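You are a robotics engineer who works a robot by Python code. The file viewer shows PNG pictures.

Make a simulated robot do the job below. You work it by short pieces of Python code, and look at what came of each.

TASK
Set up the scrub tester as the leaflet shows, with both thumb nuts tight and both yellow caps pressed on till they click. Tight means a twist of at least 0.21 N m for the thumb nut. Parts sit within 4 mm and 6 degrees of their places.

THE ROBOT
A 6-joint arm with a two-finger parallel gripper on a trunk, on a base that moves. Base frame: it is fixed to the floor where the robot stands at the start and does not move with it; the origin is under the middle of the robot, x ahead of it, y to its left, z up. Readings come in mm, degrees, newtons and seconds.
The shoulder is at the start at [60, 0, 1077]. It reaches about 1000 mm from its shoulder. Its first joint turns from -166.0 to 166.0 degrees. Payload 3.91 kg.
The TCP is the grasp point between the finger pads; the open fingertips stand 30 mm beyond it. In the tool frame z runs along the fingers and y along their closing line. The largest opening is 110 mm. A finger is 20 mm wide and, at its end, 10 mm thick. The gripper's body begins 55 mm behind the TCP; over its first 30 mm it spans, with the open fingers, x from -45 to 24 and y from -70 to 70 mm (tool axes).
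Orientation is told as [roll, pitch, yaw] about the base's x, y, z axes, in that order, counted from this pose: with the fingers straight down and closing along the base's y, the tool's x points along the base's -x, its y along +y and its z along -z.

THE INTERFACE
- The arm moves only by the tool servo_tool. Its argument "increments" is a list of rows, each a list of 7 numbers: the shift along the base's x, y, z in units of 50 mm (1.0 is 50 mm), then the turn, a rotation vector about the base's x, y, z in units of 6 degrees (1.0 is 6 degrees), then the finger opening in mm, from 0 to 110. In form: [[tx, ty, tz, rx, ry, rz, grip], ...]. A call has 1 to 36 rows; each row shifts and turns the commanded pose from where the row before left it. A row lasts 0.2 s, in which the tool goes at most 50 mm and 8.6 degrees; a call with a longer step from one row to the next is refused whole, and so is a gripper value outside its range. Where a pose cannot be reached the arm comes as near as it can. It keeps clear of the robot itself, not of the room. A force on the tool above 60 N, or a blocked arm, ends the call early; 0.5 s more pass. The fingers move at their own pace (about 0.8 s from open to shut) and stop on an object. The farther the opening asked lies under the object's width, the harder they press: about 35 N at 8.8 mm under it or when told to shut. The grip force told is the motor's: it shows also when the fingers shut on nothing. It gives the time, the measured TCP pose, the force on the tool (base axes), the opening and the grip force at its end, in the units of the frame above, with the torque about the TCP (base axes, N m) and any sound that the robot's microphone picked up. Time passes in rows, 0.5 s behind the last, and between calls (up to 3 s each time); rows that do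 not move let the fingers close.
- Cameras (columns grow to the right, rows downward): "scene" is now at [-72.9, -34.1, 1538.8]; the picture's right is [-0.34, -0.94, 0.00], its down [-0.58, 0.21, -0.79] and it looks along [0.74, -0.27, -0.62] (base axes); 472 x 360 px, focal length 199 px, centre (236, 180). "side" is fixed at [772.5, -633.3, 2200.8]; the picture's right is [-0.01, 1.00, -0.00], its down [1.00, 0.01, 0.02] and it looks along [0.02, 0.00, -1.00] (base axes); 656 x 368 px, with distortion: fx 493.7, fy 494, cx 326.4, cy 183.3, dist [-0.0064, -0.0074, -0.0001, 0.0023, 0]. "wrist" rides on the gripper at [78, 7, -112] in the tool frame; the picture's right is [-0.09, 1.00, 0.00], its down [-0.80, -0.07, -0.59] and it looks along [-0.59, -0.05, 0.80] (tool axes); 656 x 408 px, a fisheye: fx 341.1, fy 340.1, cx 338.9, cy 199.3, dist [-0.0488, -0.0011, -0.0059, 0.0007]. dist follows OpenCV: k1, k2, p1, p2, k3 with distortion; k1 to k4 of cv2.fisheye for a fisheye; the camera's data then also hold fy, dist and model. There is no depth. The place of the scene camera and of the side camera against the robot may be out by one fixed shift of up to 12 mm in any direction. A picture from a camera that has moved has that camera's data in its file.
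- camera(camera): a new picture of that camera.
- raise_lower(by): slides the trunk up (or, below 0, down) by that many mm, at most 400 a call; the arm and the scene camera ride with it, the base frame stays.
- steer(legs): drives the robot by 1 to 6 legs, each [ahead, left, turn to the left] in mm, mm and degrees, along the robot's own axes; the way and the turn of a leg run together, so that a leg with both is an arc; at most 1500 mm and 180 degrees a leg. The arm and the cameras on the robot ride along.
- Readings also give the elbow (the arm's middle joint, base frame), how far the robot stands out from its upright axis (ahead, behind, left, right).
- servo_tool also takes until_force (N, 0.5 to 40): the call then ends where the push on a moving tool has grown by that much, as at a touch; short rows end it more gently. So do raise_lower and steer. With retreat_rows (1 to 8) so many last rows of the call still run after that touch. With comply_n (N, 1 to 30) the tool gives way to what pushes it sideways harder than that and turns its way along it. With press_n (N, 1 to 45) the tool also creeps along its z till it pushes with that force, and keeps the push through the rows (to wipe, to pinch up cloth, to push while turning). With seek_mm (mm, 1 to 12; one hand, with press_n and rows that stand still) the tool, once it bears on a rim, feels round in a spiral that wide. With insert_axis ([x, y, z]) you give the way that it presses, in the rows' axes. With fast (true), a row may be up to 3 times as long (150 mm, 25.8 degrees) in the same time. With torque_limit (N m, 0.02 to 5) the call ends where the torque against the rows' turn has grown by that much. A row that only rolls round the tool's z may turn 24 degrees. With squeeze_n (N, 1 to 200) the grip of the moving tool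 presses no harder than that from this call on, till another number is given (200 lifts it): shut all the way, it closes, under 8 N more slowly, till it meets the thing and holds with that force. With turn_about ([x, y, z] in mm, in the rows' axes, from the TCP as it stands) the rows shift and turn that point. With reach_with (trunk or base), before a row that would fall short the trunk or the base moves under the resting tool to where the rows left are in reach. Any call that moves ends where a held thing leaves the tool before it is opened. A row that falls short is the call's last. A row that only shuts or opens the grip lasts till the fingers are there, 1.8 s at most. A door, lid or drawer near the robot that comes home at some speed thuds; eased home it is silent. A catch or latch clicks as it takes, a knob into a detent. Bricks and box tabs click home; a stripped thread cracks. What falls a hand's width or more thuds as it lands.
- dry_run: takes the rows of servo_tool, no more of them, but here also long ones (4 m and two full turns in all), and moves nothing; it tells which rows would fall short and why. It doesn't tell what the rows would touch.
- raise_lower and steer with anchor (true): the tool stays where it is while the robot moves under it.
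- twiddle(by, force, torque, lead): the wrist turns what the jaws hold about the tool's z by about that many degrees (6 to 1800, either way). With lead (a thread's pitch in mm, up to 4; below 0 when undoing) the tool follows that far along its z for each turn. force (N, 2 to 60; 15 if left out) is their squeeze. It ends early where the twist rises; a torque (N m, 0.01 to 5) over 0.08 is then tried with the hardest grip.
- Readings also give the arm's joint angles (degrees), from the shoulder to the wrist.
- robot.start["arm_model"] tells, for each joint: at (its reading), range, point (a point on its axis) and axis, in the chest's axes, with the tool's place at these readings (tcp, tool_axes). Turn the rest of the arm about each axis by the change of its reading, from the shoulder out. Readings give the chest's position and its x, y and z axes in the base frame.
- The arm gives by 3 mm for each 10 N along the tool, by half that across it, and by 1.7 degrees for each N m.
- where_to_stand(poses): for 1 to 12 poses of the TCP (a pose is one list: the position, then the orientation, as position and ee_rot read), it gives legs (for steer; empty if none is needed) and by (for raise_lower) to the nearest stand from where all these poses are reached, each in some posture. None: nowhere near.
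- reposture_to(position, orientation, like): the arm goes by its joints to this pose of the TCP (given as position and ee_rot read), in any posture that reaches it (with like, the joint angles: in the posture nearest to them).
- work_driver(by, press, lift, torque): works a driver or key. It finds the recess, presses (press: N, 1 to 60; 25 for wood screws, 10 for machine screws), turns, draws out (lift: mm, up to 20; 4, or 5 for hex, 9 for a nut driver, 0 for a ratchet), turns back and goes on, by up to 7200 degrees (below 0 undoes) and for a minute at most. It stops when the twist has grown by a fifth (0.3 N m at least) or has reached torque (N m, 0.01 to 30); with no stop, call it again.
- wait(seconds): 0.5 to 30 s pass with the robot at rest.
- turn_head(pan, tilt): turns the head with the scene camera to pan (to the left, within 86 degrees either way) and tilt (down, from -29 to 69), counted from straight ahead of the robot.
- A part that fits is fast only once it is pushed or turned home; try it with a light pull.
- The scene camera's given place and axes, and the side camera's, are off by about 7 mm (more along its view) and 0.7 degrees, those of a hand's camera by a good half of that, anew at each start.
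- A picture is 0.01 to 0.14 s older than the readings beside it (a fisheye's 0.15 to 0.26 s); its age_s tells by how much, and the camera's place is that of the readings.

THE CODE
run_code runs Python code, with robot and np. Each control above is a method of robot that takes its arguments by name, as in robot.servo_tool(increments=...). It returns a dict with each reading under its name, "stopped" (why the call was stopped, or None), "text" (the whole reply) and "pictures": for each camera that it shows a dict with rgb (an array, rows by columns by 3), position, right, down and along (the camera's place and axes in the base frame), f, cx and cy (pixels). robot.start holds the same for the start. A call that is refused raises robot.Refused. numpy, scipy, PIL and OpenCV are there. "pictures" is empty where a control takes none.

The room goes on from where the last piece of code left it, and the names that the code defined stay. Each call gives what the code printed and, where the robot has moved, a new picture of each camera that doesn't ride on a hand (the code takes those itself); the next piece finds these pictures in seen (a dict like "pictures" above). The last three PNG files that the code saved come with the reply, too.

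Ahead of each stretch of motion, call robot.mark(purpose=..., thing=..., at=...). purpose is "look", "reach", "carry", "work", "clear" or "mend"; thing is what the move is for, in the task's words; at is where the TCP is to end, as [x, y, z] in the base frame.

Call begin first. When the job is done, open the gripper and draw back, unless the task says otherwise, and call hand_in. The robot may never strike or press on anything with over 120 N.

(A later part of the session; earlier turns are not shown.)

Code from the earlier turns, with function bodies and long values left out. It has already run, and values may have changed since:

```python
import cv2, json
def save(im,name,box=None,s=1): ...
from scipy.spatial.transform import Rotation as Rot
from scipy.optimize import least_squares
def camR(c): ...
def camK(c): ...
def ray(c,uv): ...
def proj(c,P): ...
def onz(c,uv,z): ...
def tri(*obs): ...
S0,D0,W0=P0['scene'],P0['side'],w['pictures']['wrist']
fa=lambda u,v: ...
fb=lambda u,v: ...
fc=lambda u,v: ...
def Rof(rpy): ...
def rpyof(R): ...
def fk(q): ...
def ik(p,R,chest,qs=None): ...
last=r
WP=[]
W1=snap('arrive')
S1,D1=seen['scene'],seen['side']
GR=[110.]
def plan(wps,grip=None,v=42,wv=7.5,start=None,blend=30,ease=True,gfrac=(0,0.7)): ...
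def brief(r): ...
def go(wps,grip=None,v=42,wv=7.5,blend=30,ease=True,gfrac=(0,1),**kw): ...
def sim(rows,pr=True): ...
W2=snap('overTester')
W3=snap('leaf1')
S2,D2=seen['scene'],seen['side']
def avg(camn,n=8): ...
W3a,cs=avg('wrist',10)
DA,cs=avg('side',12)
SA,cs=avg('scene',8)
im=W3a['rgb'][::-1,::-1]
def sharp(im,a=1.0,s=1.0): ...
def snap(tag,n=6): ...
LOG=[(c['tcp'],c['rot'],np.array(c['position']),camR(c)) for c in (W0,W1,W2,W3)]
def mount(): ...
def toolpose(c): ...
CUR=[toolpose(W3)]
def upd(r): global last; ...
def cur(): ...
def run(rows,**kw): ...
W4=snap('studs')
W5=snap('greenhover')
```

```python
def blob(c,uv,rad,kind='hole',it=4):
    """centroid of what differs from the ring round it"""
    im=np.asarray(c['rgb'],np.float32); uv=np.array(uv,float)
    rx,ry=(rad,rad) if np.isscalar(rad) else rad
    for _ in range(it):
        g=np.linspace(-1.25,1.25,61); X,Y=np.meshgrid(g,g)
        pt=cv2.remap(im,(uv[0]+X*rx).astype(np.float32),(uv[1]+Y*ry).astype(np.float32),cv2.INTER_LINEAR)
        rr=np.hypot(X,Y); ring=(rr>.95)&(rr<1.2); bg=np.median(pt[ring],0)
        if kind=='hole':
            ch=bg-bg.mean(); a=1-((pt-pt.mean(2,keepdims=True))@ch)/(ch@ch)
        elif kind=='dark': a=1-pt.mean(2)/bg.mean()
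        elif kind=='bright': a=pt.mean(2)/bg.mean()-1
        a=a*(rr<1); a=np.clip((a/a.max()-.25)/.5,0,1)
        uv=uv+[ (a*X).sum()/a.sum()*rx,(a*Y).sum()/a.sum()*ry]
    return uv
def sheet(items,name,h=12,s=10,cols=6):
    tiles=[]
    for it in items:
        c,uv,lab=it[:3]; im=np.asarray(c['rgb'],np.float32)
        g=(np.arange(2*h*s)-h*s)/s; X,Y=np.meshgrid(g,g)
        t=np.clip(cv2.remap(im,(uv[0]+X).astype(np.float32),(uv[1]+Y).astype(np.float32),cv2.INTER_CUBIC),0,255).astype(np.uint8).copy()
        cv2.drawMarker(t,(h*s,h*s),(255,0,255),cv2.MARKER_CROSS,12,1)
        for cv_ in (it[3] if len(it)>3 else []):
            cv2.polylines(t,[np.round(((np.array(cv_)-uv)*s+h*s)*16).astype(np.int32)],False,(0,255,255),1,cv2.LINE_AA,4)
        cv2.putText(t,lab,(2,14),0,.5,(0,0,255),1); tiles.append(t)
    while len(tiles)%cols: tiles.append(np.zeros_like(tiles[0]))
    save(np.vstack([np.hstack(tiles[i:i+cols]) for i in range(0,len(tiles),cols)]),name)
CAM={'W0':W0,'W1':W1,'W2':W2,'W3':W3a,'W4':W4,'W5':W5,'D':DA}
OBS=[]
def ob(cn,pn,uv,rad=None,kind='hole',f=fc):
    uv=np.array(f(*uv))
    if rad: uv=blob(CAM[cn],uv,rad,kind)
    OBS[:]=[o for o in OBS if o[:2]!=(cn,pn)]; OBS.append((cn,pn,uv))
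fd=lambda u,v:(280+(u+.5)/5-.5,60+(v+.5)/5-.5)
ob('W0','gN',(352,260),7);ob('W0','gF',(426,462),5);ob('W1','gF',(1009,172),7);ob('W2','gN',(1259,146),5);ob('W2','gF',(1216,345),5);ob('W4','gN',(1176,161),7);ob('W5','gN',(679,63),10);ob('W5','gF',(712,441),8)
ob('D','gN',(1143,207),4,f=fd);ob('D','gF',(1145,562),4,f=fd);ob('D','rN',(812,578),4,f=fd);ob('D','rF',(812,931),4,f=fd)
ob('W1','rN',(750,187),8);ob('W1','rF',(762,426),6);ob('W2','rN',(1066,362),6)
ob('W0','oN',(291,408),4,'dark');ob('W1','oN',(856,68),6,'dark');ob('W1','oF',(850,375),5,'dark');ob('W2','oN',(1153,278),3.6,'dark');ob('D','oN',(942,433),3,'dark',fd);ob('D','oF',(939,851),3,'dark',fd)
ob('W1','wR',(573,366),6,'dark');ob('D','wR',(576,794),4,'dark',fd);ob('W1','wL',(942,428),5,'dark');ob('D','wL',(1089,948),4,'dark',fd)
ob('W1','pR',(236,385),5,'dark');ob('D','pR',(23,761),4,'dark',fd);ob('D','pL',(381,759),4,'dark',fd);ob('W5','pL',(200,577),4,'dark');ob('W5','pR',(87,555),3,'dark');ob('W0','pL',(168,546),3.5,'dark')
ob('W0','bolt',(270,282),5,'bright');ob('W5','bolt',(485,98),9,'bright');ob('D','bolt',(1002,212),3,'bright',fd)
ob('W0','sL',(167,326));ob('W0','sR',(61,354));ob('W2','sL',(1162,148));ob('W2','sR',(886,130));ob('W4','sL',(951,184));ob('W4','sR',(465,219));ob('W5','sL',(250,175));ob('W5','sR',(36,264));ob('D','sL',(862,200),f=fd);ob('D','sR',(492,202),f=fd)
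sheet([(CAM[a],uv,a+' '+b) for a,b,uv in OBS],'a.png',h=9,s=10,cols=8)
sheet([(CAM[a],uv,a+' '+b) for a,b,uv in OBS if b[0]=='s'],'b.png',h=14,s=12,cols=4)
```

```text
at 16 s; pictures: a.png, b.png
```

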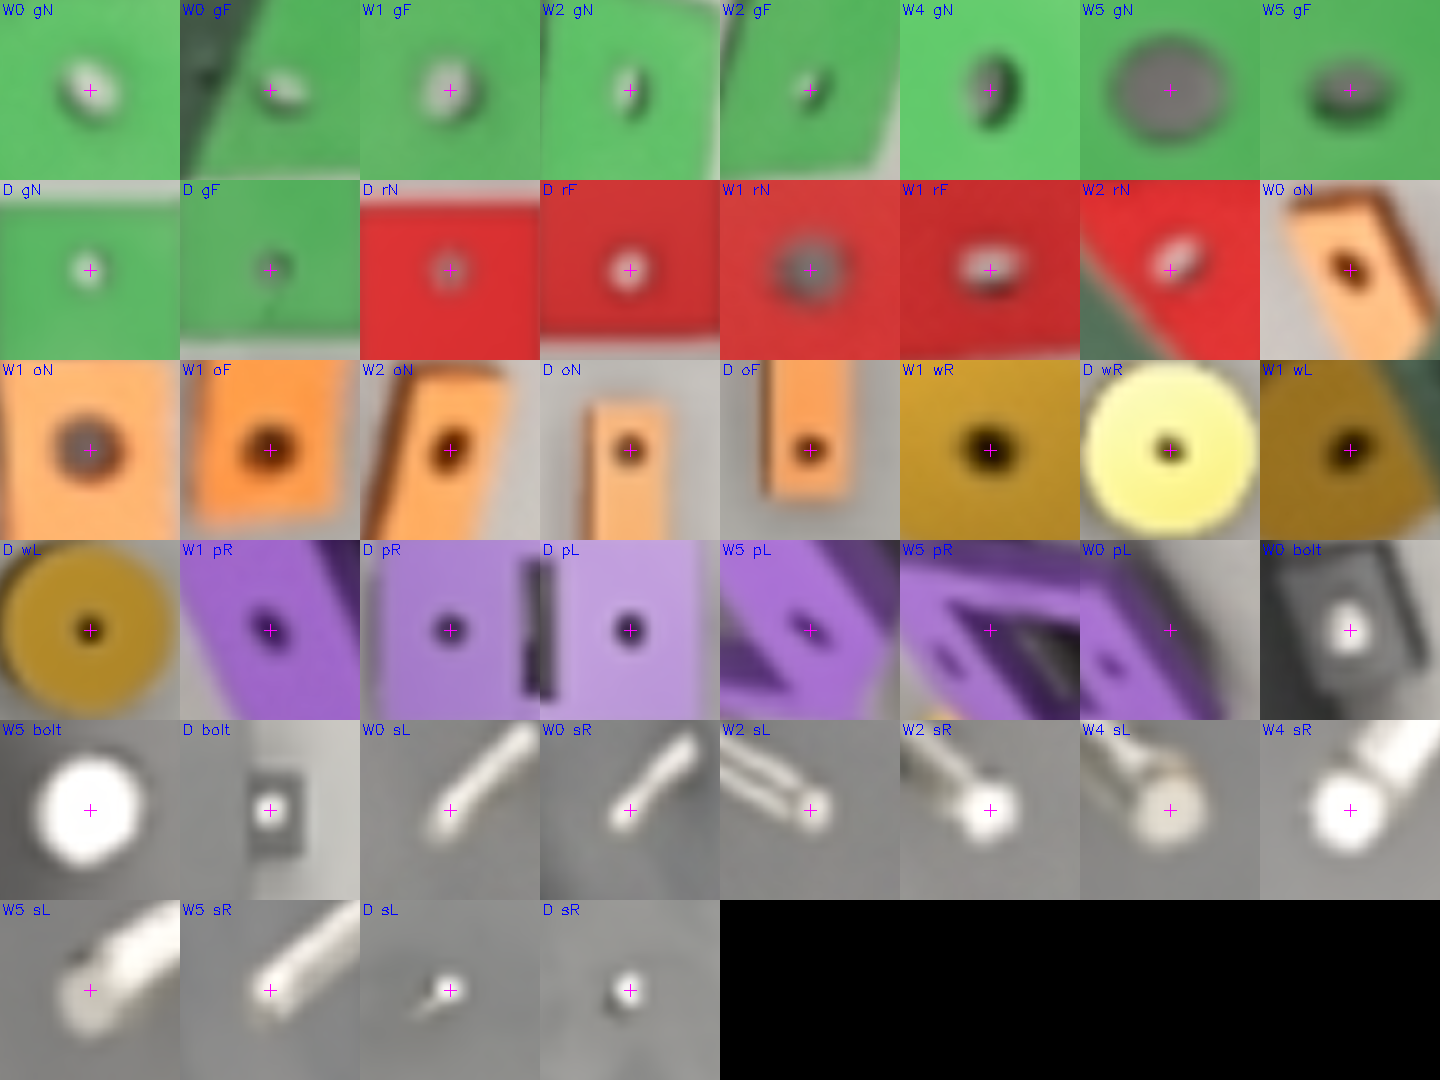

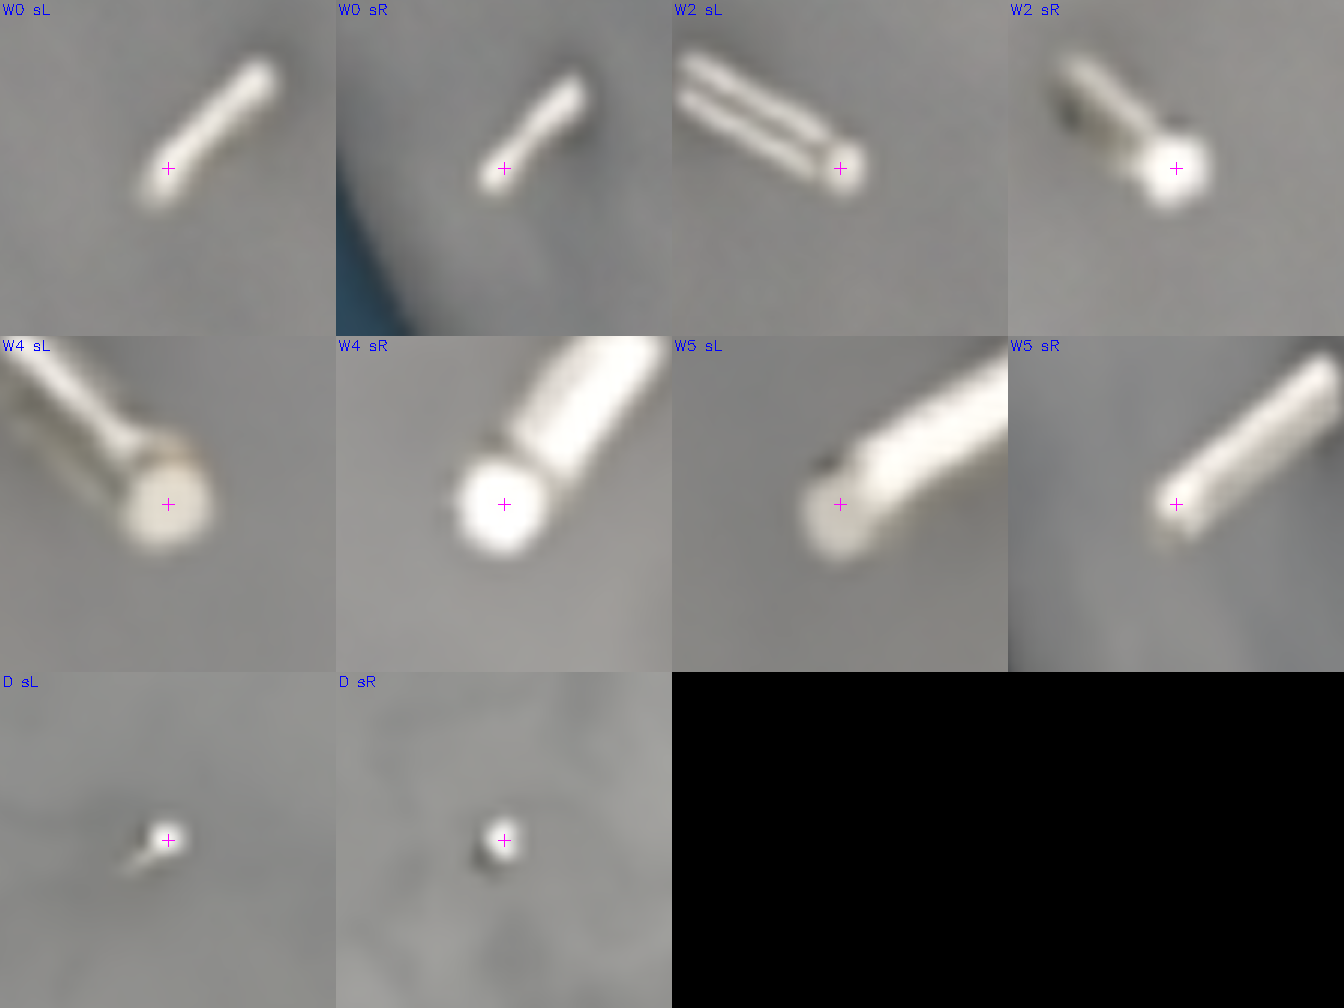

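```python
def nudge(cn,pn,d):
    for i,o in enumerate(OBS):
        if o[:2]==(cn,pn): OBS[i]=(cn,pn,o[2]+np.array(d))
for a in [('W0','sL',(-1.1,1.9)),('W0','sR',(-1.1,1.1)),('W5','sL',(-.4,1)),('W5','sR',(-.9,1.4)),('W4','sR',(-.3,.2)),('W4','sL',(0,.3)),('W5','pR',(-4,3.3)),('W0','pL',(-5.8,3.5)),('W2','sL',(.3,0))]: nudge(*a)
CAL={'W':np.zeros(6),'D':np.zeros(6),'S':np.zeros(6)}
MT=[mount()]
def fix(c,cal=None):
    cal=cal or CAL; d=dict(c); M=camR(c)
    if c.get('model')=='fisheye':
        x=cal['W']; t,Rc=MT[0]; R=M@Rc.T
        d['position']=np.array(c['position'])+R@x[:3]; M=R@Rot.from_rotvec(x[3:],degrees=True).as_matrix()@Rc
    else:
        x=cal['D' if 'dist' in c else 'S']; d['position']=np.array(c['position'])+x[:3]; M=Rot.from_rotvec(x[3:],degrees=True).as_matrix()@M
    d['right'],d['down'],d['along']=M.T; return d
def toolcam(c=None,cal=None):
    d=dict(c or W5); t,Rc=MT[0]; d['position']=t; d['right'],d['down'],d['along']=Rc.T; return fix(d,cal)
TOBS=[]; PT={}; EXTRA=[]
def BA(pr=True):
    MT[0]=mount()
    names=sorted({o[1] for o in OBS if sum(p[1]==o[1] for p in OBS)>1})
    X0=[tri(*[(fix(CAM[a]),uv) for a,b,uv in OBS if b==n])[0] for n in names]
    obs=[o for o in OBS if o[1] in names]
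    by={}
    for k,(a,b,uv) in enumerate(obs): by.setdefault(a,[]).append((names.index(b),uv,k))
    def f(x,raw=False):
        cal={'W':x[:6],'D':x[6:12],'S':np.zeros(6)}; X=x[12:].reshape(-1,3); res=np.zeros((len(obs),2))
        for a,l in by.items():
            res[[k for i,u,k in l]]=np.atleast_2d(proj(fix(CAM[a],cal),X[[i for i,u,k in l]]))-np.array([u for i,u,k in l])
        if raw:return res
        wt=np.array([.12 if o[0][0]=='D' else .25 for o in obs])[:,None]
        ex=[np.ravel(e(cal,dict(zip(names,X)))) for e in EXTRA]
        return np.concatenate([(res/wt).ravel(),x[:3]/3,x[3:6]/.4,x[6:9]/10,x[9:12]/.7]+ex)
    s=least_squares(f,np.r_[CAL['W'],CAL['D'],np.ravel(X0)],loss='soft_l1',f_scale=1.5)
    CAL['W']=s.x[:6];CAL['D']=s.x[6:12]; PT.update(zip(names,s.x[12:].reshape(-1,3)))
    sd=np.sqrt(np.diag(np.linalg.inv(s.jac.T@s.jac))); res=f(s.x,True)
    print('W',CAL['W'],sd[:6],'\nD',CAL['D'],'rms',res.std().round(3))
    if pr:
        for n in names: print(n,PT[n].round(2),[(o[0],r_.round(1).tolist()) for o,r_ in zip(obs,res) if o[1]==n])
BA()
print(np.linalg.norm(PT['gN']-PT['gF']),np.linalg.norm(PT['sL']-PT['sR']),np.linalg.norm(PT['oN']-PT['oF']))
tc=toolcam()
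it=[]
for c,g in((W4,109.9),(W5,76.1)):
    for sg in(-1,1):
        ol=[[10,sg*g/2,0],[10,sg*g/2,30],[-10,sg*g/2,30],[-10,sg*g/2,0]]
        it.append((c,proj(tc,[0,sg*g/2,30]).round(),str(g),[proj(tc,ol),proj(tc,[[10,sg*g/2,30],[10,sg*(g/2+10),30]])])); print(it[-1][1])
sheet(it,'a.png',h=32,s=9,cols=2)
```

```text
W [-1.828  0.748 -0.496 -0.049 -0.087 -0.416] [3.327 2.972 2.93  0.054 0.079 0.032] 
D [-22.059  -6.567  -6.157   0.711  -1.152  -0.187] rms 0.522
bolt [ 581.47 -195.33  808.75] [('W0', [-0.9, -0.5]), ('W5', [0.1, 0.0]), ('D', [0.1, 0.2])]
gF [ 776.22 -111.01  806.04] [('W0', [0.8, 0.2]), ('W1', [-1.5, -0.0]), ('W2', [1.1, 0.6]), ('W5', [0.2, 0.0]), ('D', [-0.3, -0.3])]
gN [ 577.26 -113.38  803.31] [('W0', [-0.4, -0.5]), ('W2', [0.6, 0.7]), ('W4', [-1.5, 0.1]), ('W5', [0.2, -0.0]), ('D', [-0.0, -0.0])]
oF [ 940.76 -222.23  808.81] [('W1', [-0.2, -0.0]), ('D', [0.1, 0.0])]
oN [ 705.45 -225.87  809.03] [('W0', [0.2, -0.5]), ('W1', [-1.8, -0.1]), ('W2', [1.2, 0.5]), ('D', [0.0, 0.0])]
pL [ 888.69 -540.12  825.83] [('D', [-0.1, -0.3]), ('W5', [0.6, 0.2]), ('W0', [0.1, 0.2])]
pR [ 892.22 -739.8   824.6 ] [('W1', [-0.2, 0.0]), ('D', [-0.0, -0.0]), ('W5', [0.4, 0.0])]
rF [ 987.52 -291.98  804.49] [('D', [0.1, 0.0]), ('W1', [-0.3, -0.1])]
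rN [ 787.61 -295.28  802.61] [('D', [0.1, 0.1]), ('W1', [-0.9, 0.1]), ('W2', [2.0, -0.7])]
sL [ 582.02 -287.14  860.12] [('W0', [-0.6, 0.1]), ('W2', [0.8, 0.3]), ('W4', [-1.1, -0.1]), ('W5', [0.3, -0.1]), ('D', [0.1, 0.0])]
sR [ 584.89 -487.19  858.24] [('W0', [-0.4, 0.4]), ('W2', [0.0, -0.1]), ('W4', [0.4, -0.2]), ('W5', [0.0, 0.2]), ('D', [-0.3, 0.0])]
wL [ 994.14 -138.58  816.83] [('W1', [-0.0, -0.0]), ('D', [0.0, -0.0])]
wR [ 909.29 -429.9   816.46] [('W1', [-0.1, -0.1]), ('D', [0.0, 0.0])]
198.99535180928555 200.0826805459984 235.341520121653
[227. 158.]
[448. 143.]
[259. 155.]
[415. 144.]
at 16 s; pictures: a.png
```

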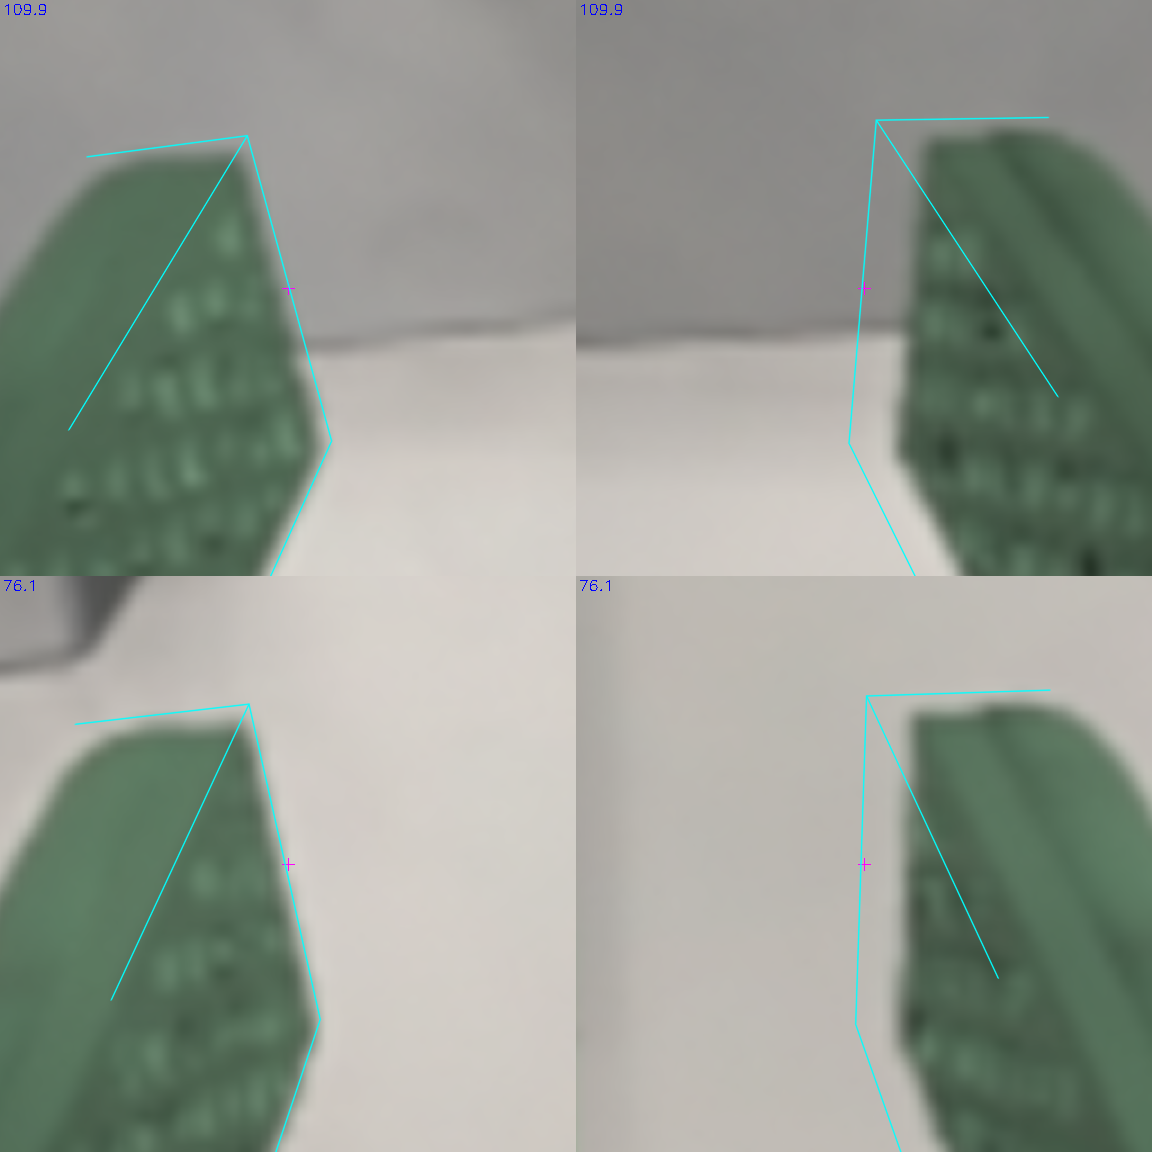

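```python
W5b=snap('greenhover2')
print(W5['position'],W5b['position'],W5['age_s'],W5b['age_s'],W5['along'],W5b['along'])
for c in (W5,W5b): print(blob(c,fc(679,63),10),blob(c,fc(712,441),8),blob(c,fc(485,98),9,'bright'))
g=lambda c:np.asarray(c['rgb'],np.float32).mean(2)[20:120,200:500]
print(cv2.phaseCorrelate(g(W3),g(W3a)))
r=robot.camera(camera='wrist'); print({k:v for k,v in r.items() if k!='pictures'})
for p,r_,cp,M in LOG:
    t,Rc=mount(); R=M@Rc.T; print(p-(cp-R@t), r_-rpyof(R))
```

```text
[ 535.4 -110.7 1087.8] [ 535.4 -110.7 1087.8] 0.237 0.237 [ 0.594 -0.054 -0.803] [ 0.594 -0.054 -0.803]
[339.315  31.283] [355.608 219.999] [242.309  48.835]
[339.317  31.274] [355.595 220.013] [242.324  48.83 ]
((-0.006338105980347564, 0.003017778378158198), 0.9999294286092122)
{'stopped': None, 'text': 'taken', 'taken': ''}
[-0.558  0.384 -0.574] [ 0.135 -0.082  0.065]
[ 0.048 -0.574  0.346] [-0.063  0.029  0.014]
[ 0.209 -0.079  0.495] [ 0.05  -0.052 -0.012]
[ 0.151  0.848 -0.717] [-0.09  -0.073  0.033]
[ 0.266 -1.685  0.19 ] [-0.041  0.042 -0.067]
[0.288 1.122 0.248] [-0.012  0.135 -0.027]
at 16 s; pictures: none, as the robot has not moved
```

```python
upd(robot.wait(seconds=0.5))
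W5b=snap('greenhover2')
print(W5['position'],W5b['position'],W5['age_s'],W5b['age_s'],W5['along'],W5b['along'])
for c in (W5,W5b): print(blob(c,fc(679,63),10),blob(c,fc(712,441),8),blob(c,fc(485,98),9,'bright'))
```

```text
t 16.7 pos [614.1, -116.4, 975.0] rot [-0.1, 0.1, 0.1] F [1.2, 0.5, -0.5] T [0.0, 0.02, 0.03] gap 76.1 gf 0.1 q [-55.7, 38.3, 0.0, 90.5, -0.1, 51.2, 55.3] stopped None
    ['mean force: [0.26, 0.03, 0.07]']
   fine [ 613.77 -117.41  974.87] [-0.16 -0.02  0.12]
[ 535.4 -110.7 1087.8] [ 535.5 -110.6 1087.9] 0.237 0.211 [ 0.594 -0.054 -0.803] [ 0.594 -0.053 -0.803]
[339.315  31.283] [355.608 219.999] [242.309  48.835]
[338.911  31.021] [355.305 219.638] [242.053  48.469]
at 17 s; pictures: scene, side
```

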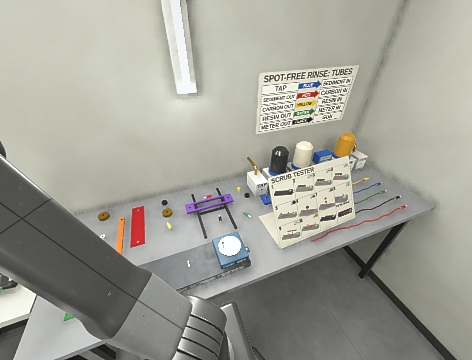

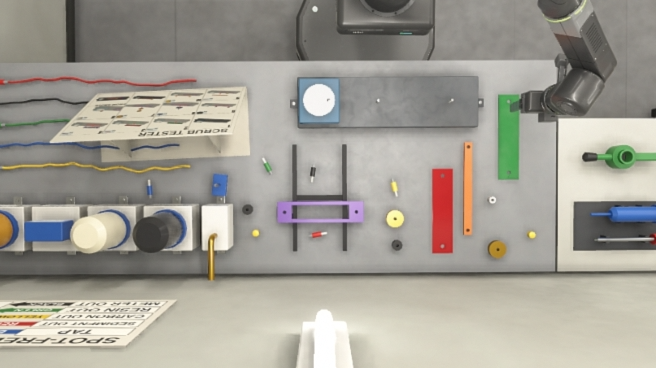

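```python
CAM['W5b']=W5b
for a,b,uv in list(OBS):
    if a=='W5':
        kind,rad={'gN':('hole',10),'gF':('hole',8),'bolt':('bright',9),'pL':('dark',4)}.get(b,(None,None))
        if kind: OBS.append(('W5b',b,blob(W5b,uv,rad,kind)))
        else:
            u,v=np.round(uv).astype(int); g=lambda c:np.asarray(c['rgb'],np.float32).mean(2)[v-10:v+10,u-10:u+10]
            _,wm=cv2.findTransformECC(g(W5),g(W5b),np.eye(2,3,dtype=np.float32),cv2.MOTION_TRANSLATION,(3,100,1e-6),None,1)
            OBS.append(('W5b',b,uv+wm[:,2]))
OBS[:]=[o for o in OBS if o[0]!='W5']
SIG={'W0':.3,'W1':1.5,'W2':1,'W4':1}
FING=[(109.9,-1,10,(221.7,143.0)),(109.9,-1,-10,(230.8,176.2)),(109.9,1,10,(454.9,126.3)),(109.9,1,-10,(451.4,161.6)),(76.1,-1,10,(254.2,139.0)),(76.1,-1,-10,(261.8,173.4)),(76.1,1,10,(420.3,127.2)),(76.1,1,-10,(418.8,164.1))]
CAL['I']=np.zeros(5);CAL['F']=np.zeros(3)
def fix(c,cal=None,dp=None):
    cal=cal or CAL; d=dict(c); M=camR(c)
    if c.get('model')=='fisheye':
        x=cal['W']; t,Rc=MT[0]; R=M@Rc.T
        d['position']=np.array(c['position'])+R@x[:3]+(0 if dp is None else dp); M=R@Rot.from_rotvec(x[3:],degrees=True).as_matrix()@Rc
        I=cal['I']; d['f']=c['f']*(1+I[0]/100); d['fy']=c['fy']*(1+I[0]/100); d['cx']=c['cx']+I[1]; d['cy']=c['cy']+I[2]; d['dist']=np.array(c['dist'])+[I[3]/100,0,0,0]
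    else:
        x=cal['D' if 'dist' in c else 'S']; d['position']=np.array(c['position'])+x[:3]; M=Rot.from_rotvec(x[3:],degrees=True).as_matrix()@M
        if 'dist' in c: d['f']=c['f']*(1+cal['I'][4]/100); d['fy']=c['fy']*(1+cal['I'][4]/100)
    d['right'],d['down'],d['along']=M.T; return d
ISIG=np.array([1,2,2,.5,1.])
DP={}
def BA(pr=True):
    MT[0]=mount()
    names=sorted({o[1] for o in OBS if sum(p[1]==o[1] for p in OBS)>1})
    X0=[tri(*[(fix(CAM[a]),uv) for a,b,uv in OBS if b==n])[0] for n in names]
    obs=[o for o in OBS if o[1] in names]
    by={}
    for k,(a,b,uv) in enumerate(obs): by.setdefault(a,[]).append((names.index(b),uv,k))
    wc=[a for a in by if a[0]=='W']; n0=20; n1=n0+3*len(wc)
    sg=np.repeat([SIG.get(a,.15) for a in wc],3)
    wt=np.array([.12 if o[0][0]=='D' else .25 for o in obs])[:,None]
    def un(x): return {'W':x[:6],'D':x[6:12],'S':np.zeros(6),'I':x[12:17],'F':x[17:20]}
    def f(x,raw=False):
        cal=un(x); X=x[n1:].reshape(-1,3); dp=dict(zip(wc,x[n0:n1].reshape(-1,3))); res=np.zeros((len(obs),2))
        for a,l in by.items():
            res[[k for i,u,k in l]]=np.atleast_2d(proj(fix(CAM[a],cal,dp.get(a)),X[[i for i,u,k in l]]))-np.array([u for i,u,k in l])
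        F=cal['F']; fr=proj(toolcam(None,cal),[[xx*(1+F[2]/10),s_*(g/2+F[0]),30+F[1]] for g,s_,xx,uv in FING])-np.array([a[3] for a in FING])
        if raw:return res,fr
        ex=[np.ravel(e(cal,dict(zip(names,X)))) for e in EXTRA]
        return np.concatenate([(res/wt).ravel(),fr.ravel()/.5,x[:3]/3,x[3:6]/.4,x[6:9]/10,x[9:12]/.7,x[12:17]/ISIG,F/[.7,.5,.3],x[n0:n1]/sg]+ex)
    s=least_squares(f,np.r_[CAL['W'],CAL['D'],CAL['I'],CAL['F'],np.zeros(n1-n0),np.ravel(X0)],loss='soft_l1',f_scale=2)
    CAL.update(un(s.x)); PT.update(zip(names,s.x[n1:].reshape(-1,3))); DP.update(zip(wc,s.x[n0:n1].reshape(-1,3)))
    sd=np.sqrt(np.diag(np.linalg.inv(s.jac.T@s.jac))); res,fr=f(s.x,True)
    print('cost',round(s.cost,1),'W',CAL['W'],sd[:6],'\nD',CAL['D'],'I',CAL['I'],sd[12:17],'F',CAL['F'],'rms',res.std().round(3),fr.std().round(2))
    print({a:DP[a].round(2).tolist() for a in wc})
    if pr:
        for n in names:
            if pr is True or n in pr: print(n,PT[n].round(2),[(o[0],r_.round(1).tolist()) for o,r_ in zip(obs,res) if o[1]==n])
EXTRA[:]=[lambda cal,X:[(X['gN'][2]-X['gF'][2])/.1,(X['rN'][2]-X['rF'][2])/.1,(X['oN'][2]-X['oF'][2])/.1,(X['sL'][2]-X['sR'][2])/.1,(X['wL'][2]-X['wR'][2])/.1]+[(np.linalg.norm(X[a]-X[b])-np.linalg.norm(X['sL']-X['sR']))/.1 for a,b in(('gN','gF'),('rN','rF'),('pL','pR'))]]
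ISIG=np.array([1,2,2,.5,1.])*.01;BA(False)
ISIG=np.array([1,2,2,.5,1.]);BA()
print(np.linalg.norm(PT['sL']-PT['sR']),np.linalg.norm(PT['oN']-PT['oF']))
```

```text
cost 44.0 W [-2.822  0.418  1.695  0.175  0.145 -0.38 ] [0.673 0.22  1.252 0.065 0.103 0.057] 
D [ 6.419  3.009 -7.194  0.213  0.096 -0.357] I [-0.001  0.    -0.002 -0.     0.   ] [0.01  0.02  0.02  0.005 0.01 ] F [ 0.792 -0.061 -0.227] rms 0.231 0.25
{'W0': [-0.06, 0.06, 0.09], 'W1': [0.57, -2.78, -0.16], 'W2': [0.11, 1.69, 2.93], 'W4': [0.62, 0.2, -1.01], 'W5b': [-0.01, -0.03, -0.04]}
cost 35.3 W [-3.005  0.068  2.22  -0.075  0.435 -0.471] [0.709 0.237 1.282 0.168 0.128 0.119] 
D [ 4.565 -1.459 -1.989  0.396  0.024 -0.359] I [-0.299  0.77  -2.053  0.017  0.372] [0.232 0.976 0.51  0.157 0.614] F [ 0.781 -0.062 -0.231] rms 0.2 0.27
{'W0': [-0.06, 0.04, 0.01], 'W1': [0.62, -3.36, -0.04], 'W2': [0.33, 1.47, 1.11], 'W4': [0.62, -0.23, -1.04], 'W5b': [-0.01, -0.01, -0.0]}
bolt [ 580.9  -196.51  807.32] [('W0', [-0.4, -0.5]), ('D', [0.1, 0.2]), ('W5b', [-0.0, -0.0])]
gF [ 776.21 -112.82  802.58] [('W0', [1.2, 0.1]), ('W1', [-0.1, -0.1]), ('W2', [-0.1, -0.0]), ('D', [0.0, -0.2]), ('W5b', [-0.2, 0.0])]
gN [ 576.8  -114.8   802.57] [('W0', [-0.3, -0.0]), ('W2', [0.1, 0.2]), ('W4', [-0.2, 0.0]), ('D', [0.1, -0.0]), ('W5b', [0.1, 0.1])]
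oF [ 939.46 -227.08  807.65] [('W1', [0.0, 0.0]), ('D', [-0.0, -0.0])]
oN [ 705.   -228.47  807.65] [('W0', [-0.0, -0.2]), ('W1', [0.0, -0.1]), ('W2', [0.1, 0.2]), ('D', [-0.0, 0.0])]
pL [ 887.78 -542.72  825.36] [('D', [-0.0, -0.1]), ('W0', [0.2, 0.0]), ('W5b', [0.1, 0.1])]
pR [ 890.39 -742.09  826.24] [('W1', [-0.1, 0.1]), ('D', [0.0, 0.1]), ('W5b', [-0.2, -0.2])]
rF [ 985.77 -296.75  803.36] [('D', [0.0, 0.1]), ('W1', [-0.1, -0.1])]
rN [ 786.4  -299.22  803.35] [('D', [-0.1, 0.0]), ('W1', [-0.1, 0.1]), ('W2', [0.8, -0.3])]
sL [ 581.94 -288.32  858.75] [('W0', [0.1, 0.1]), ('W2', [-0.1, -0.0]), ('W4', [0.1, -0.0]), ('D', [-0.0, -0.0]), ('W5b', [0.0, 0.0])]
sR [ 584.32 -487.7   858.75] [('W0', [0.1, 0.3]), ('W2', [-0.2, -0.0]), ('W4', [0.0, 0.0]), ('D', [0.0, -0.0]), ('W5b', [-0.1, -0.1])]
wL [ 992.59 -144.3   816.04] [('W1', [-0.0, 0.2]), ('D', [0.0, -0.1])]
wR [ 907.76 -433.78  816.05] [('W1', [0.3, -0.1]), ('D', [-0.1, 0.0])]
199.39508864787868 234.46072886709797
at 17 s; pictures: none, as the robot has not moved
```

```python
def settle(tag=None,t=0.5):
    upd(robot.wait(seconds=t))
    if tag:
        c=snap(tag); CAM[tag]=c; return c
go([((637,-114.2,870),[0,0,0.57]),((637,-114.2,838),None)])
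W6=settle('W6'); save(W6,'a.png',None,2)
print(proj(fix(W6),PT['gN']),proj(fix(W6),PT['bolt']),proj(fix(W6),PT['sL']))
```

```text
t 18.6 pos [638.7, -112.9, 838.8] rot [0.1, 0.0, 0.7] F [0.4, 0.6, 0.5] T [0.01, 0.0, -0.01] gap 76.1 gf 0.1 q [-53.6, 54.9, 0.0, 89.1, 0.1, 35.8, 52.5] stopped None
    ["joints allow a turn about the tool's z of: [120.0, -220.0]"]
   fine [ 638.4  -113.11  838.88] [0.18 0.01 0.63]
t 19.1 pos [638.7, -112.9, 838.9] rot [0.1, 0.0, 0.7] F [0.8, -0.8, -0.1] T [0.01, 0.0, 0.03] gap 76.1 gf 0.0 q [-53.6, 54.9, 0.0, 89.1, 0.1, 35.8, 52.5] stopped None
    ['mean force: [0.11, 0.04, 0.29]']
   fine [ 638.42 -113.09  838.87] [0.17 0.02 0.64]
[323.644  18.795] [151.876  59.915] [ -5.321 143.319]
at 19 s; pictures: scene, side, a.png
```

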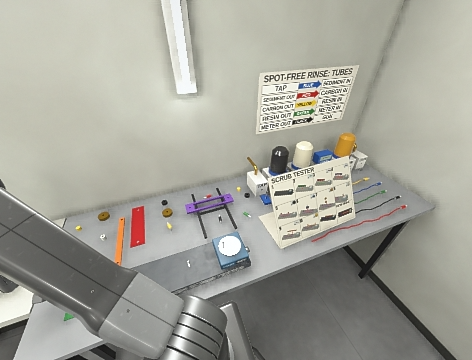

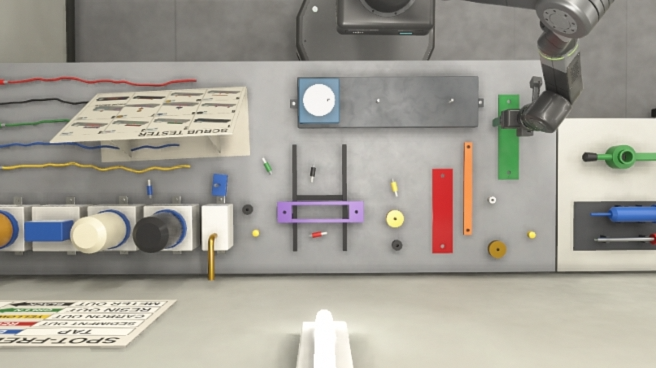

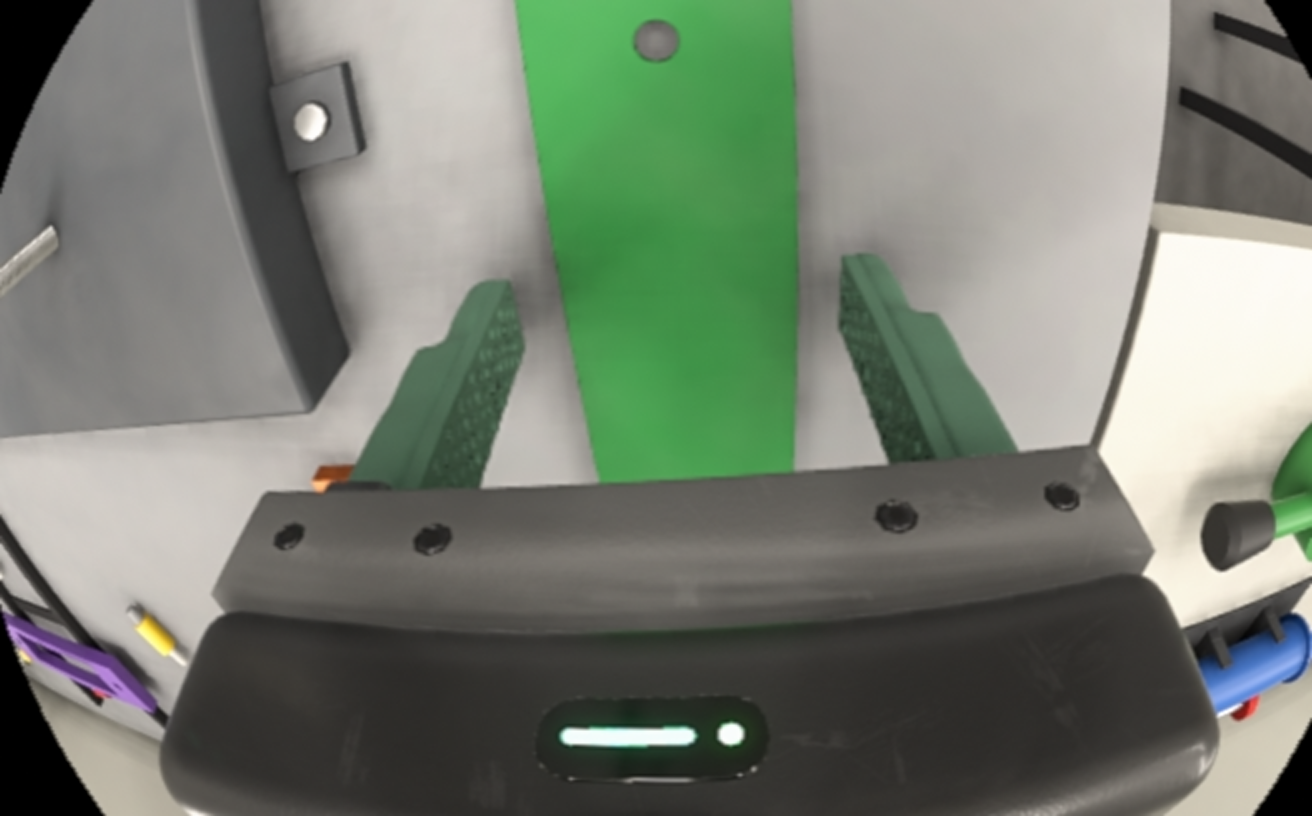

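```python
ob('W6','gN',(656,40),17);ob('W6','bolt',(311,121),15,'bright')
BA()
def samp(c,uv,ch=None):
    im=np.asarray(c['rgb'],np.float32); uv=np.asarray(uv,np.float32)
    return cv2.remap(im,uv[...,0],uv[...,1],cv2.INTER_LINEAR)
def edge(cf,P,n,L=4,feat=None):
    """find strongest edge along n round each 3D point P; returns 3D points and strengths"""
    ts=np.linspace(-L,L,81); out=[];st=[]
    N=np.broadcast_to(n,np.shape(P))
    for p,n_ in zip(P,N):
        uv=proj(cf,p+ts[:,None]*n_)
        if uv.min()<0 or uv[:,0].max()>655: out.append(p);st.append(0);continue
        v=samp(cf,uv[None])[0]
        if feat is not None: v=(v@np.array(feat,float))[:,None]
        ppx=80/np.linalg.norm(uv[-1]-uv[0])
        from scipy.ndimage import gaussian_filter1d
        g=np.linalg.norm(gaussian_filter1d(v,.7*ppx,axis=0,order=1,mode='nearest'),axis=1)*ppx
        k=g.argmax(); m=(np.abs(np.arange(81)-k)<2*ppx); w_=np.clip(g-.5*g[k],0,None)*m
        out.append(p+(w_@ts)/w_.sum()*n_); st.append(g[k])
    return np.array(out),np.array(st)
def strip_edges(cf,p0,d,half,ss,z,feat,L=4):
    d=np.array([*d[:2],0.]);d/=np.linalg.norm(d); n=np.array([-d[1],d[0],0]); p0=np.array([p0[0],p0[1],z]); res=[]
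    for sg in(-1,1):
        E,st=edge(cf,p0+np.array(ss)[:,None]*d+sg*half*n,n,L,feat); s=(E-p0)@d; o=(E-p0)@n; ok=st>.3*np.median(st)
        for _ in range(3):
            k=np.polyfit(s[ok],o[ok],1); e=o-np.polyval(k,s); ok=ok&(np.abs(e)<max(.1,2.5*e[ok].std()))
        res.append([k[1],np.degrees(k[0]),e[ok].std()])
    res=np.array(res); print('  mid off %.2f  ang %.3f  width %.2f conv %.3f sd'%(res[:,0].mean(),res[:,1].mean(),res[1,0]-res[0,0],res[1,1]-res[0,1]),res[:,2]); return res
GRN=(-.5,1,-.5);RED=(1,-.5,-.5)
strip_edges(fix(W6),[637,-114],[1,0],29,np.arange(-60,50,3),PT['gN'][2],GRN)
strip_edges(fix(W5b),[637,-114],[1,0],29,np.arange(-70,150,4),PT['gN'][2],GRN)
print(cur()[0])
```

```text
cost 49.6 W [-2.487 -0.337  1.952 -0.301  0.352 -0.547] [0.667 0.213 1.279 0.165 0.109 0.119] 
D [ 3.941 -3.606 -1.039  0.472 -0.055 -0.354] I [-0.031  1.234 -2.327 -0.222  0.256] [0.197 0.984 0.501 0.141 0.607] F [ 0.802 -0.069 -0.215] rms 0.214 0.33
{'W0': [-0.26, -0.01, 0.08], 'W1': [0.52, -3.63, 0.24], 'W2': [0.24, 0.85, 0.13], 'W4': [0.6, -0.41, -1.26], 'W5b': [0.13, 0.51, -0.05], 'W6': [-0.09, -0.4, 0.05]}
bolt [ 581.94 -195.66  805.99] [('W0', [-0.3, -0.6]), ('D', [0.0, 0.4]), ('W5b', [0.4, 0.2]), ('W6', [-0.2, -0.1])]
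gF [ 777.4  -111.77  802.11] [('W0', [1.2, 0.2]), ('W1', [-0.1, -0.1]), ('W2', [-0.2, -0.1]), ('D', [-0.0, -0.2]), ('W5b', [-0.1, 0.1])]
gN [ 577.45 -113.64  802.09] [('W0', [-0.2, -0.1]), ('W2', [0.1, 0.3]), ('W4', [-0.2, 0.0]), ('D', [0.1, -0.0]), ('W5b', [0.5, 0.0]), ('W6', [-0.2, 0.0])]
oF [ 941.24 -226.19  806.84] [('W1', [0.0, -0.0]), ('D', [-0.0, 0.0])]
oN [ 706.02 -227.69  806.84] [('W0', [-0.1, -0.2]), ('W1', [0.1, -0.1]), ('W2', [0.0, 0.2]), ('D', [-0.0, 0.0])]
pL [ 889.41 -542.76  823.86] [('D', [-0.0, -0.1]), ('W0', [0.1, 0.1]), ('W5b', [0.1, 0.0])]
pR [ 892.02 -742.67  824.56] [('W1', [-0.2, 0.0]), ('D', [0.0, 0.1]), ('W5b', [-0.1, -0.3])]
rF [ 987.58 -296.07  802.67] [('D', [0.0, 0.0]), ('W1', [-0.1, -0.1])]
rN [ 787.66 -298.65  802.67] [('D', [-0.1, 0.0]), ('W1', [-0.1, 0.2]), ('W2', [0.8, -0.3])]
sL [ 582.58 -287.81  857.81] [('W0', [-0.0, 0.1]), ('W2', [-0.1, 0.0]), ('W4', [0.1, -0.1]), ('D', [-0.0, -0.0]), ('W5b', [0.2, 0.0])]
sR [ 584.92 -487.73  857.79] [('W0', [-0.1, 0.3]), ('W2', [-0.1, -0.0]), ('W4', [0.0, 0.0]), ('D', [0.0, -0.1]), ('W5b', [-0.1, 0.0])]
wL [ 994.55 -143.14  815.36] [('W1', [-0.0, 0.1]), ('D', [0.0, -0.0])]
wR [ 909.28 -433.47  815.36] [('W1', [0.2, 0.0]), ('D', [-0.1, -0.0])]
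  mid off 1.49  ang 0.631  width 58.01 conv 0.003 sd [0.042 0.046]
  mid off 0.20  ang 0.673  width 57.65 conv 0.022 sd [0.084 0.106]
[ 638.424 -113.091  838.874]
at 19 s; pictures: none, as the robot has not moved
```

```python
def rel(d,n=1,rot=(0,0,0),grip=None): 
    g=GR[0] if grip is None else grip
    return [[*(np.array(d,float)/50/n).tolist(),*(np.array(rot,float)/6/n).tolist(),float(g)] for _ in range(n)]
r=run(rel([-1,.5,-5],1)+rel([0,0,-8],8),until_force=3)
```

```text
t 21.1 pos [636.5, -114.2, 830.5] rot [0.1, 0.0, 0.7] F [0.0, -0.4, -0.2] T [0.0, -0.02, -0.01] gap 76.1 gf 0.0 q [-53.7, 55.8, 0.0, 89.3, 0.1, 34.7, 52.6] stopped stopped in row 7: the force on the tool changed by as much as was asked; the commanded pose now lies on the row's line, as far along as the tool got
    ["joints allow a turn about the tool's z of: [120.0, -220.0]", "stopped in row 7: the force on the tool changed by as much as was asked; the commanded pose now lies on the row's line, as far along as the tool got"]
   fine [ 637.17 -114.36  829.67] [0.23 0.   0.62]
at 21 s; pictures: scene, side
```

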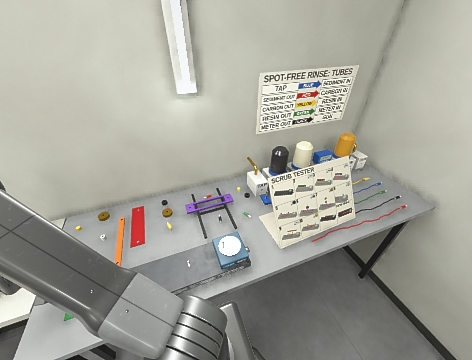

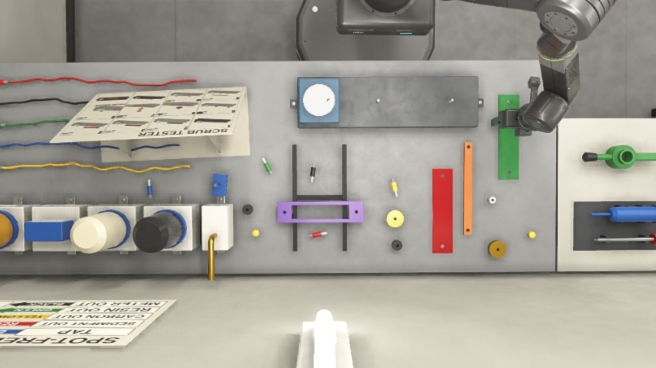

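```python
W7=snap('W7')
for c,z in((W6,838.9-802.5),(W7,830-802.5)):
    tcm=toolcam(c); strip_edges(tcm,[0,0],[1,0],29,np.arange(-45,60,3),z,GRN); print(onz(tcm,blob(c,fc(656,42),17),z))
save(W7,'a.png',(200,0,470,250),4)
```

```text
mid off 0.48  ang 0.005  width 57.87 conv 0.014 sd [0.043 0.043]
[60.929  0.523 36.4  ]
  mid off 1.73  ang 0.035  width 57.87 conv -0.024 sd [0.036 0.061]
[60.085  1.773 27.5  ]
at 21 s; pictures: a.png
```

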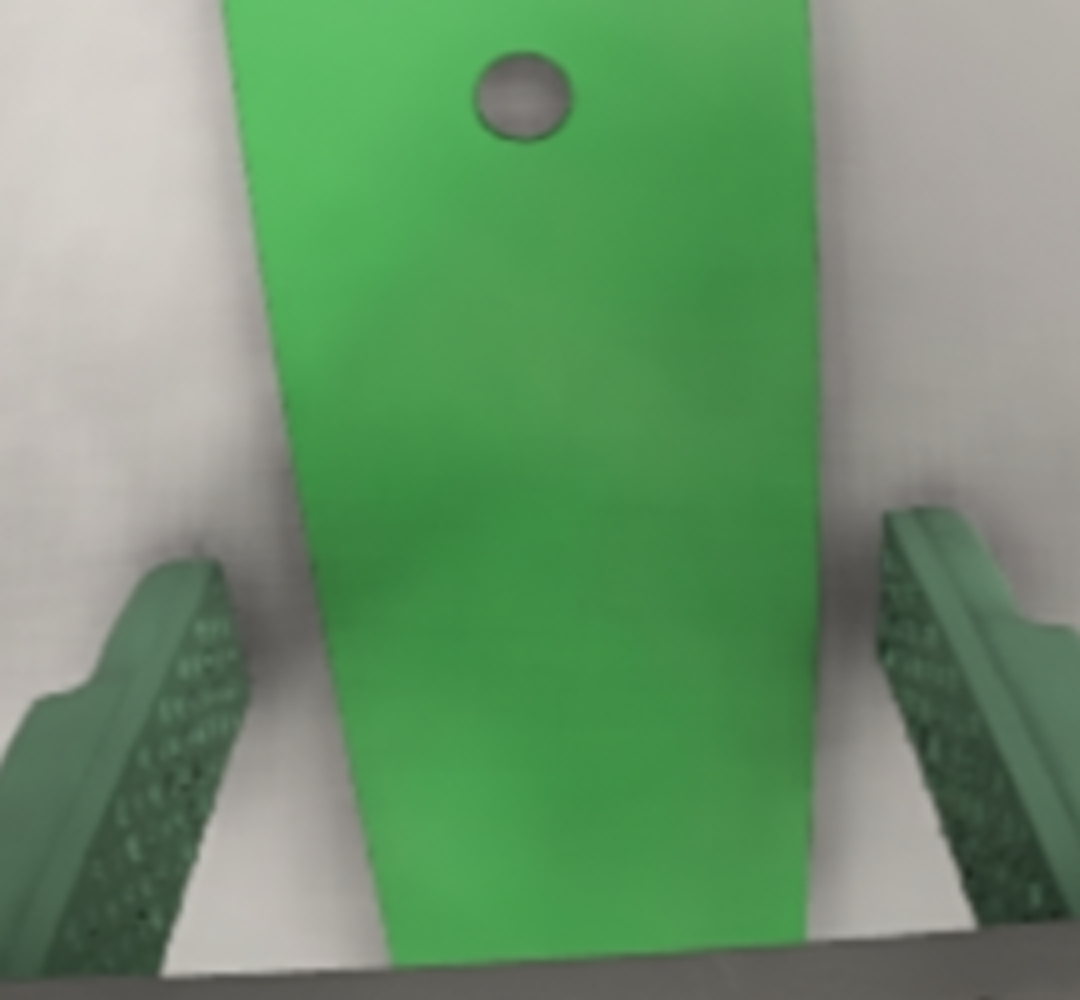

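```python
r=run(rel([0,1.4,.4],1,grip=64)+rel([0,0,0],1,grip=46))
robot.mark(purpose='carry',thing='green strip',at=[584,-428,862])
r=run(rel([0,0,5],1)+rel([0,0,45],3))
W8=settle('W8'); save(W8,'a.png',None,2)
tcm=toolcam(W8); strip_edges(tcm,[0,0],[1,0],29,np.r_[np.arange(-45,-28,2),np.arange(14,60,3)],27.7,GRN); print(onz(tcm,blob(W8,fc(656,46),17),27.7))
```

```text
t 21.9 pos [636.0, -111.2, 830.6] rot [0.1, 0.0, 0.7] F [-0.4, -0.8, 0.0] T [-0.02, 0.03, 0.01] gap 56.6 gf 34.9 q [-53.8, 55.9, 0.0, 88.9, 0.2, 35.0, 52.7] stopped None
    ["joints allow a turn about the tool's z of: [120.0, -220.0]"]
   fine [ 636.36 -112.46  829.66] [0.04 0.09 0.67]
t 23.1 pos [636.2, -112.8, 879.1] rot [0.0, 0.1, 0.7] F [0.3, 0.2, -0.3] T [0.0, 0.01, -0.02] gap 56.6 gf 34.9 q [-53.9, 50.0, 0.0, 89.4, 0.1, 40.4, 52.8] stopped None
    ["joints allow a turn about the tool's z of: [120.0, -220.0]"]
   fine [ 636.03 -111.02  878.52] [-0.03  0.16  0.7 ]
t 23.6 pos [636.3, -112.7, 878.7] rot [0.0, 0.1, 0.7] F [0.3, 0.7, -1.2] T [-0.02, 0.03, -0.01] gap 56.6 gf 35.5 q [-53.9, 50.1, 0.0, 89.4, 0.2, 40.4, 52.8] stopped None
    ['mean force: [0.05, -0.03, -0.45]']
   fine [ 636.21 -110.97  878.15] [-0.02  0.17  0.7 ]
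  mid off 0.02  ang 0.244  width 57.75 conv -0.048 sd [0.03  0.066]
[59.452  0.3   27.7  ]
at 24 s; pictures: scene, side, a.png
```

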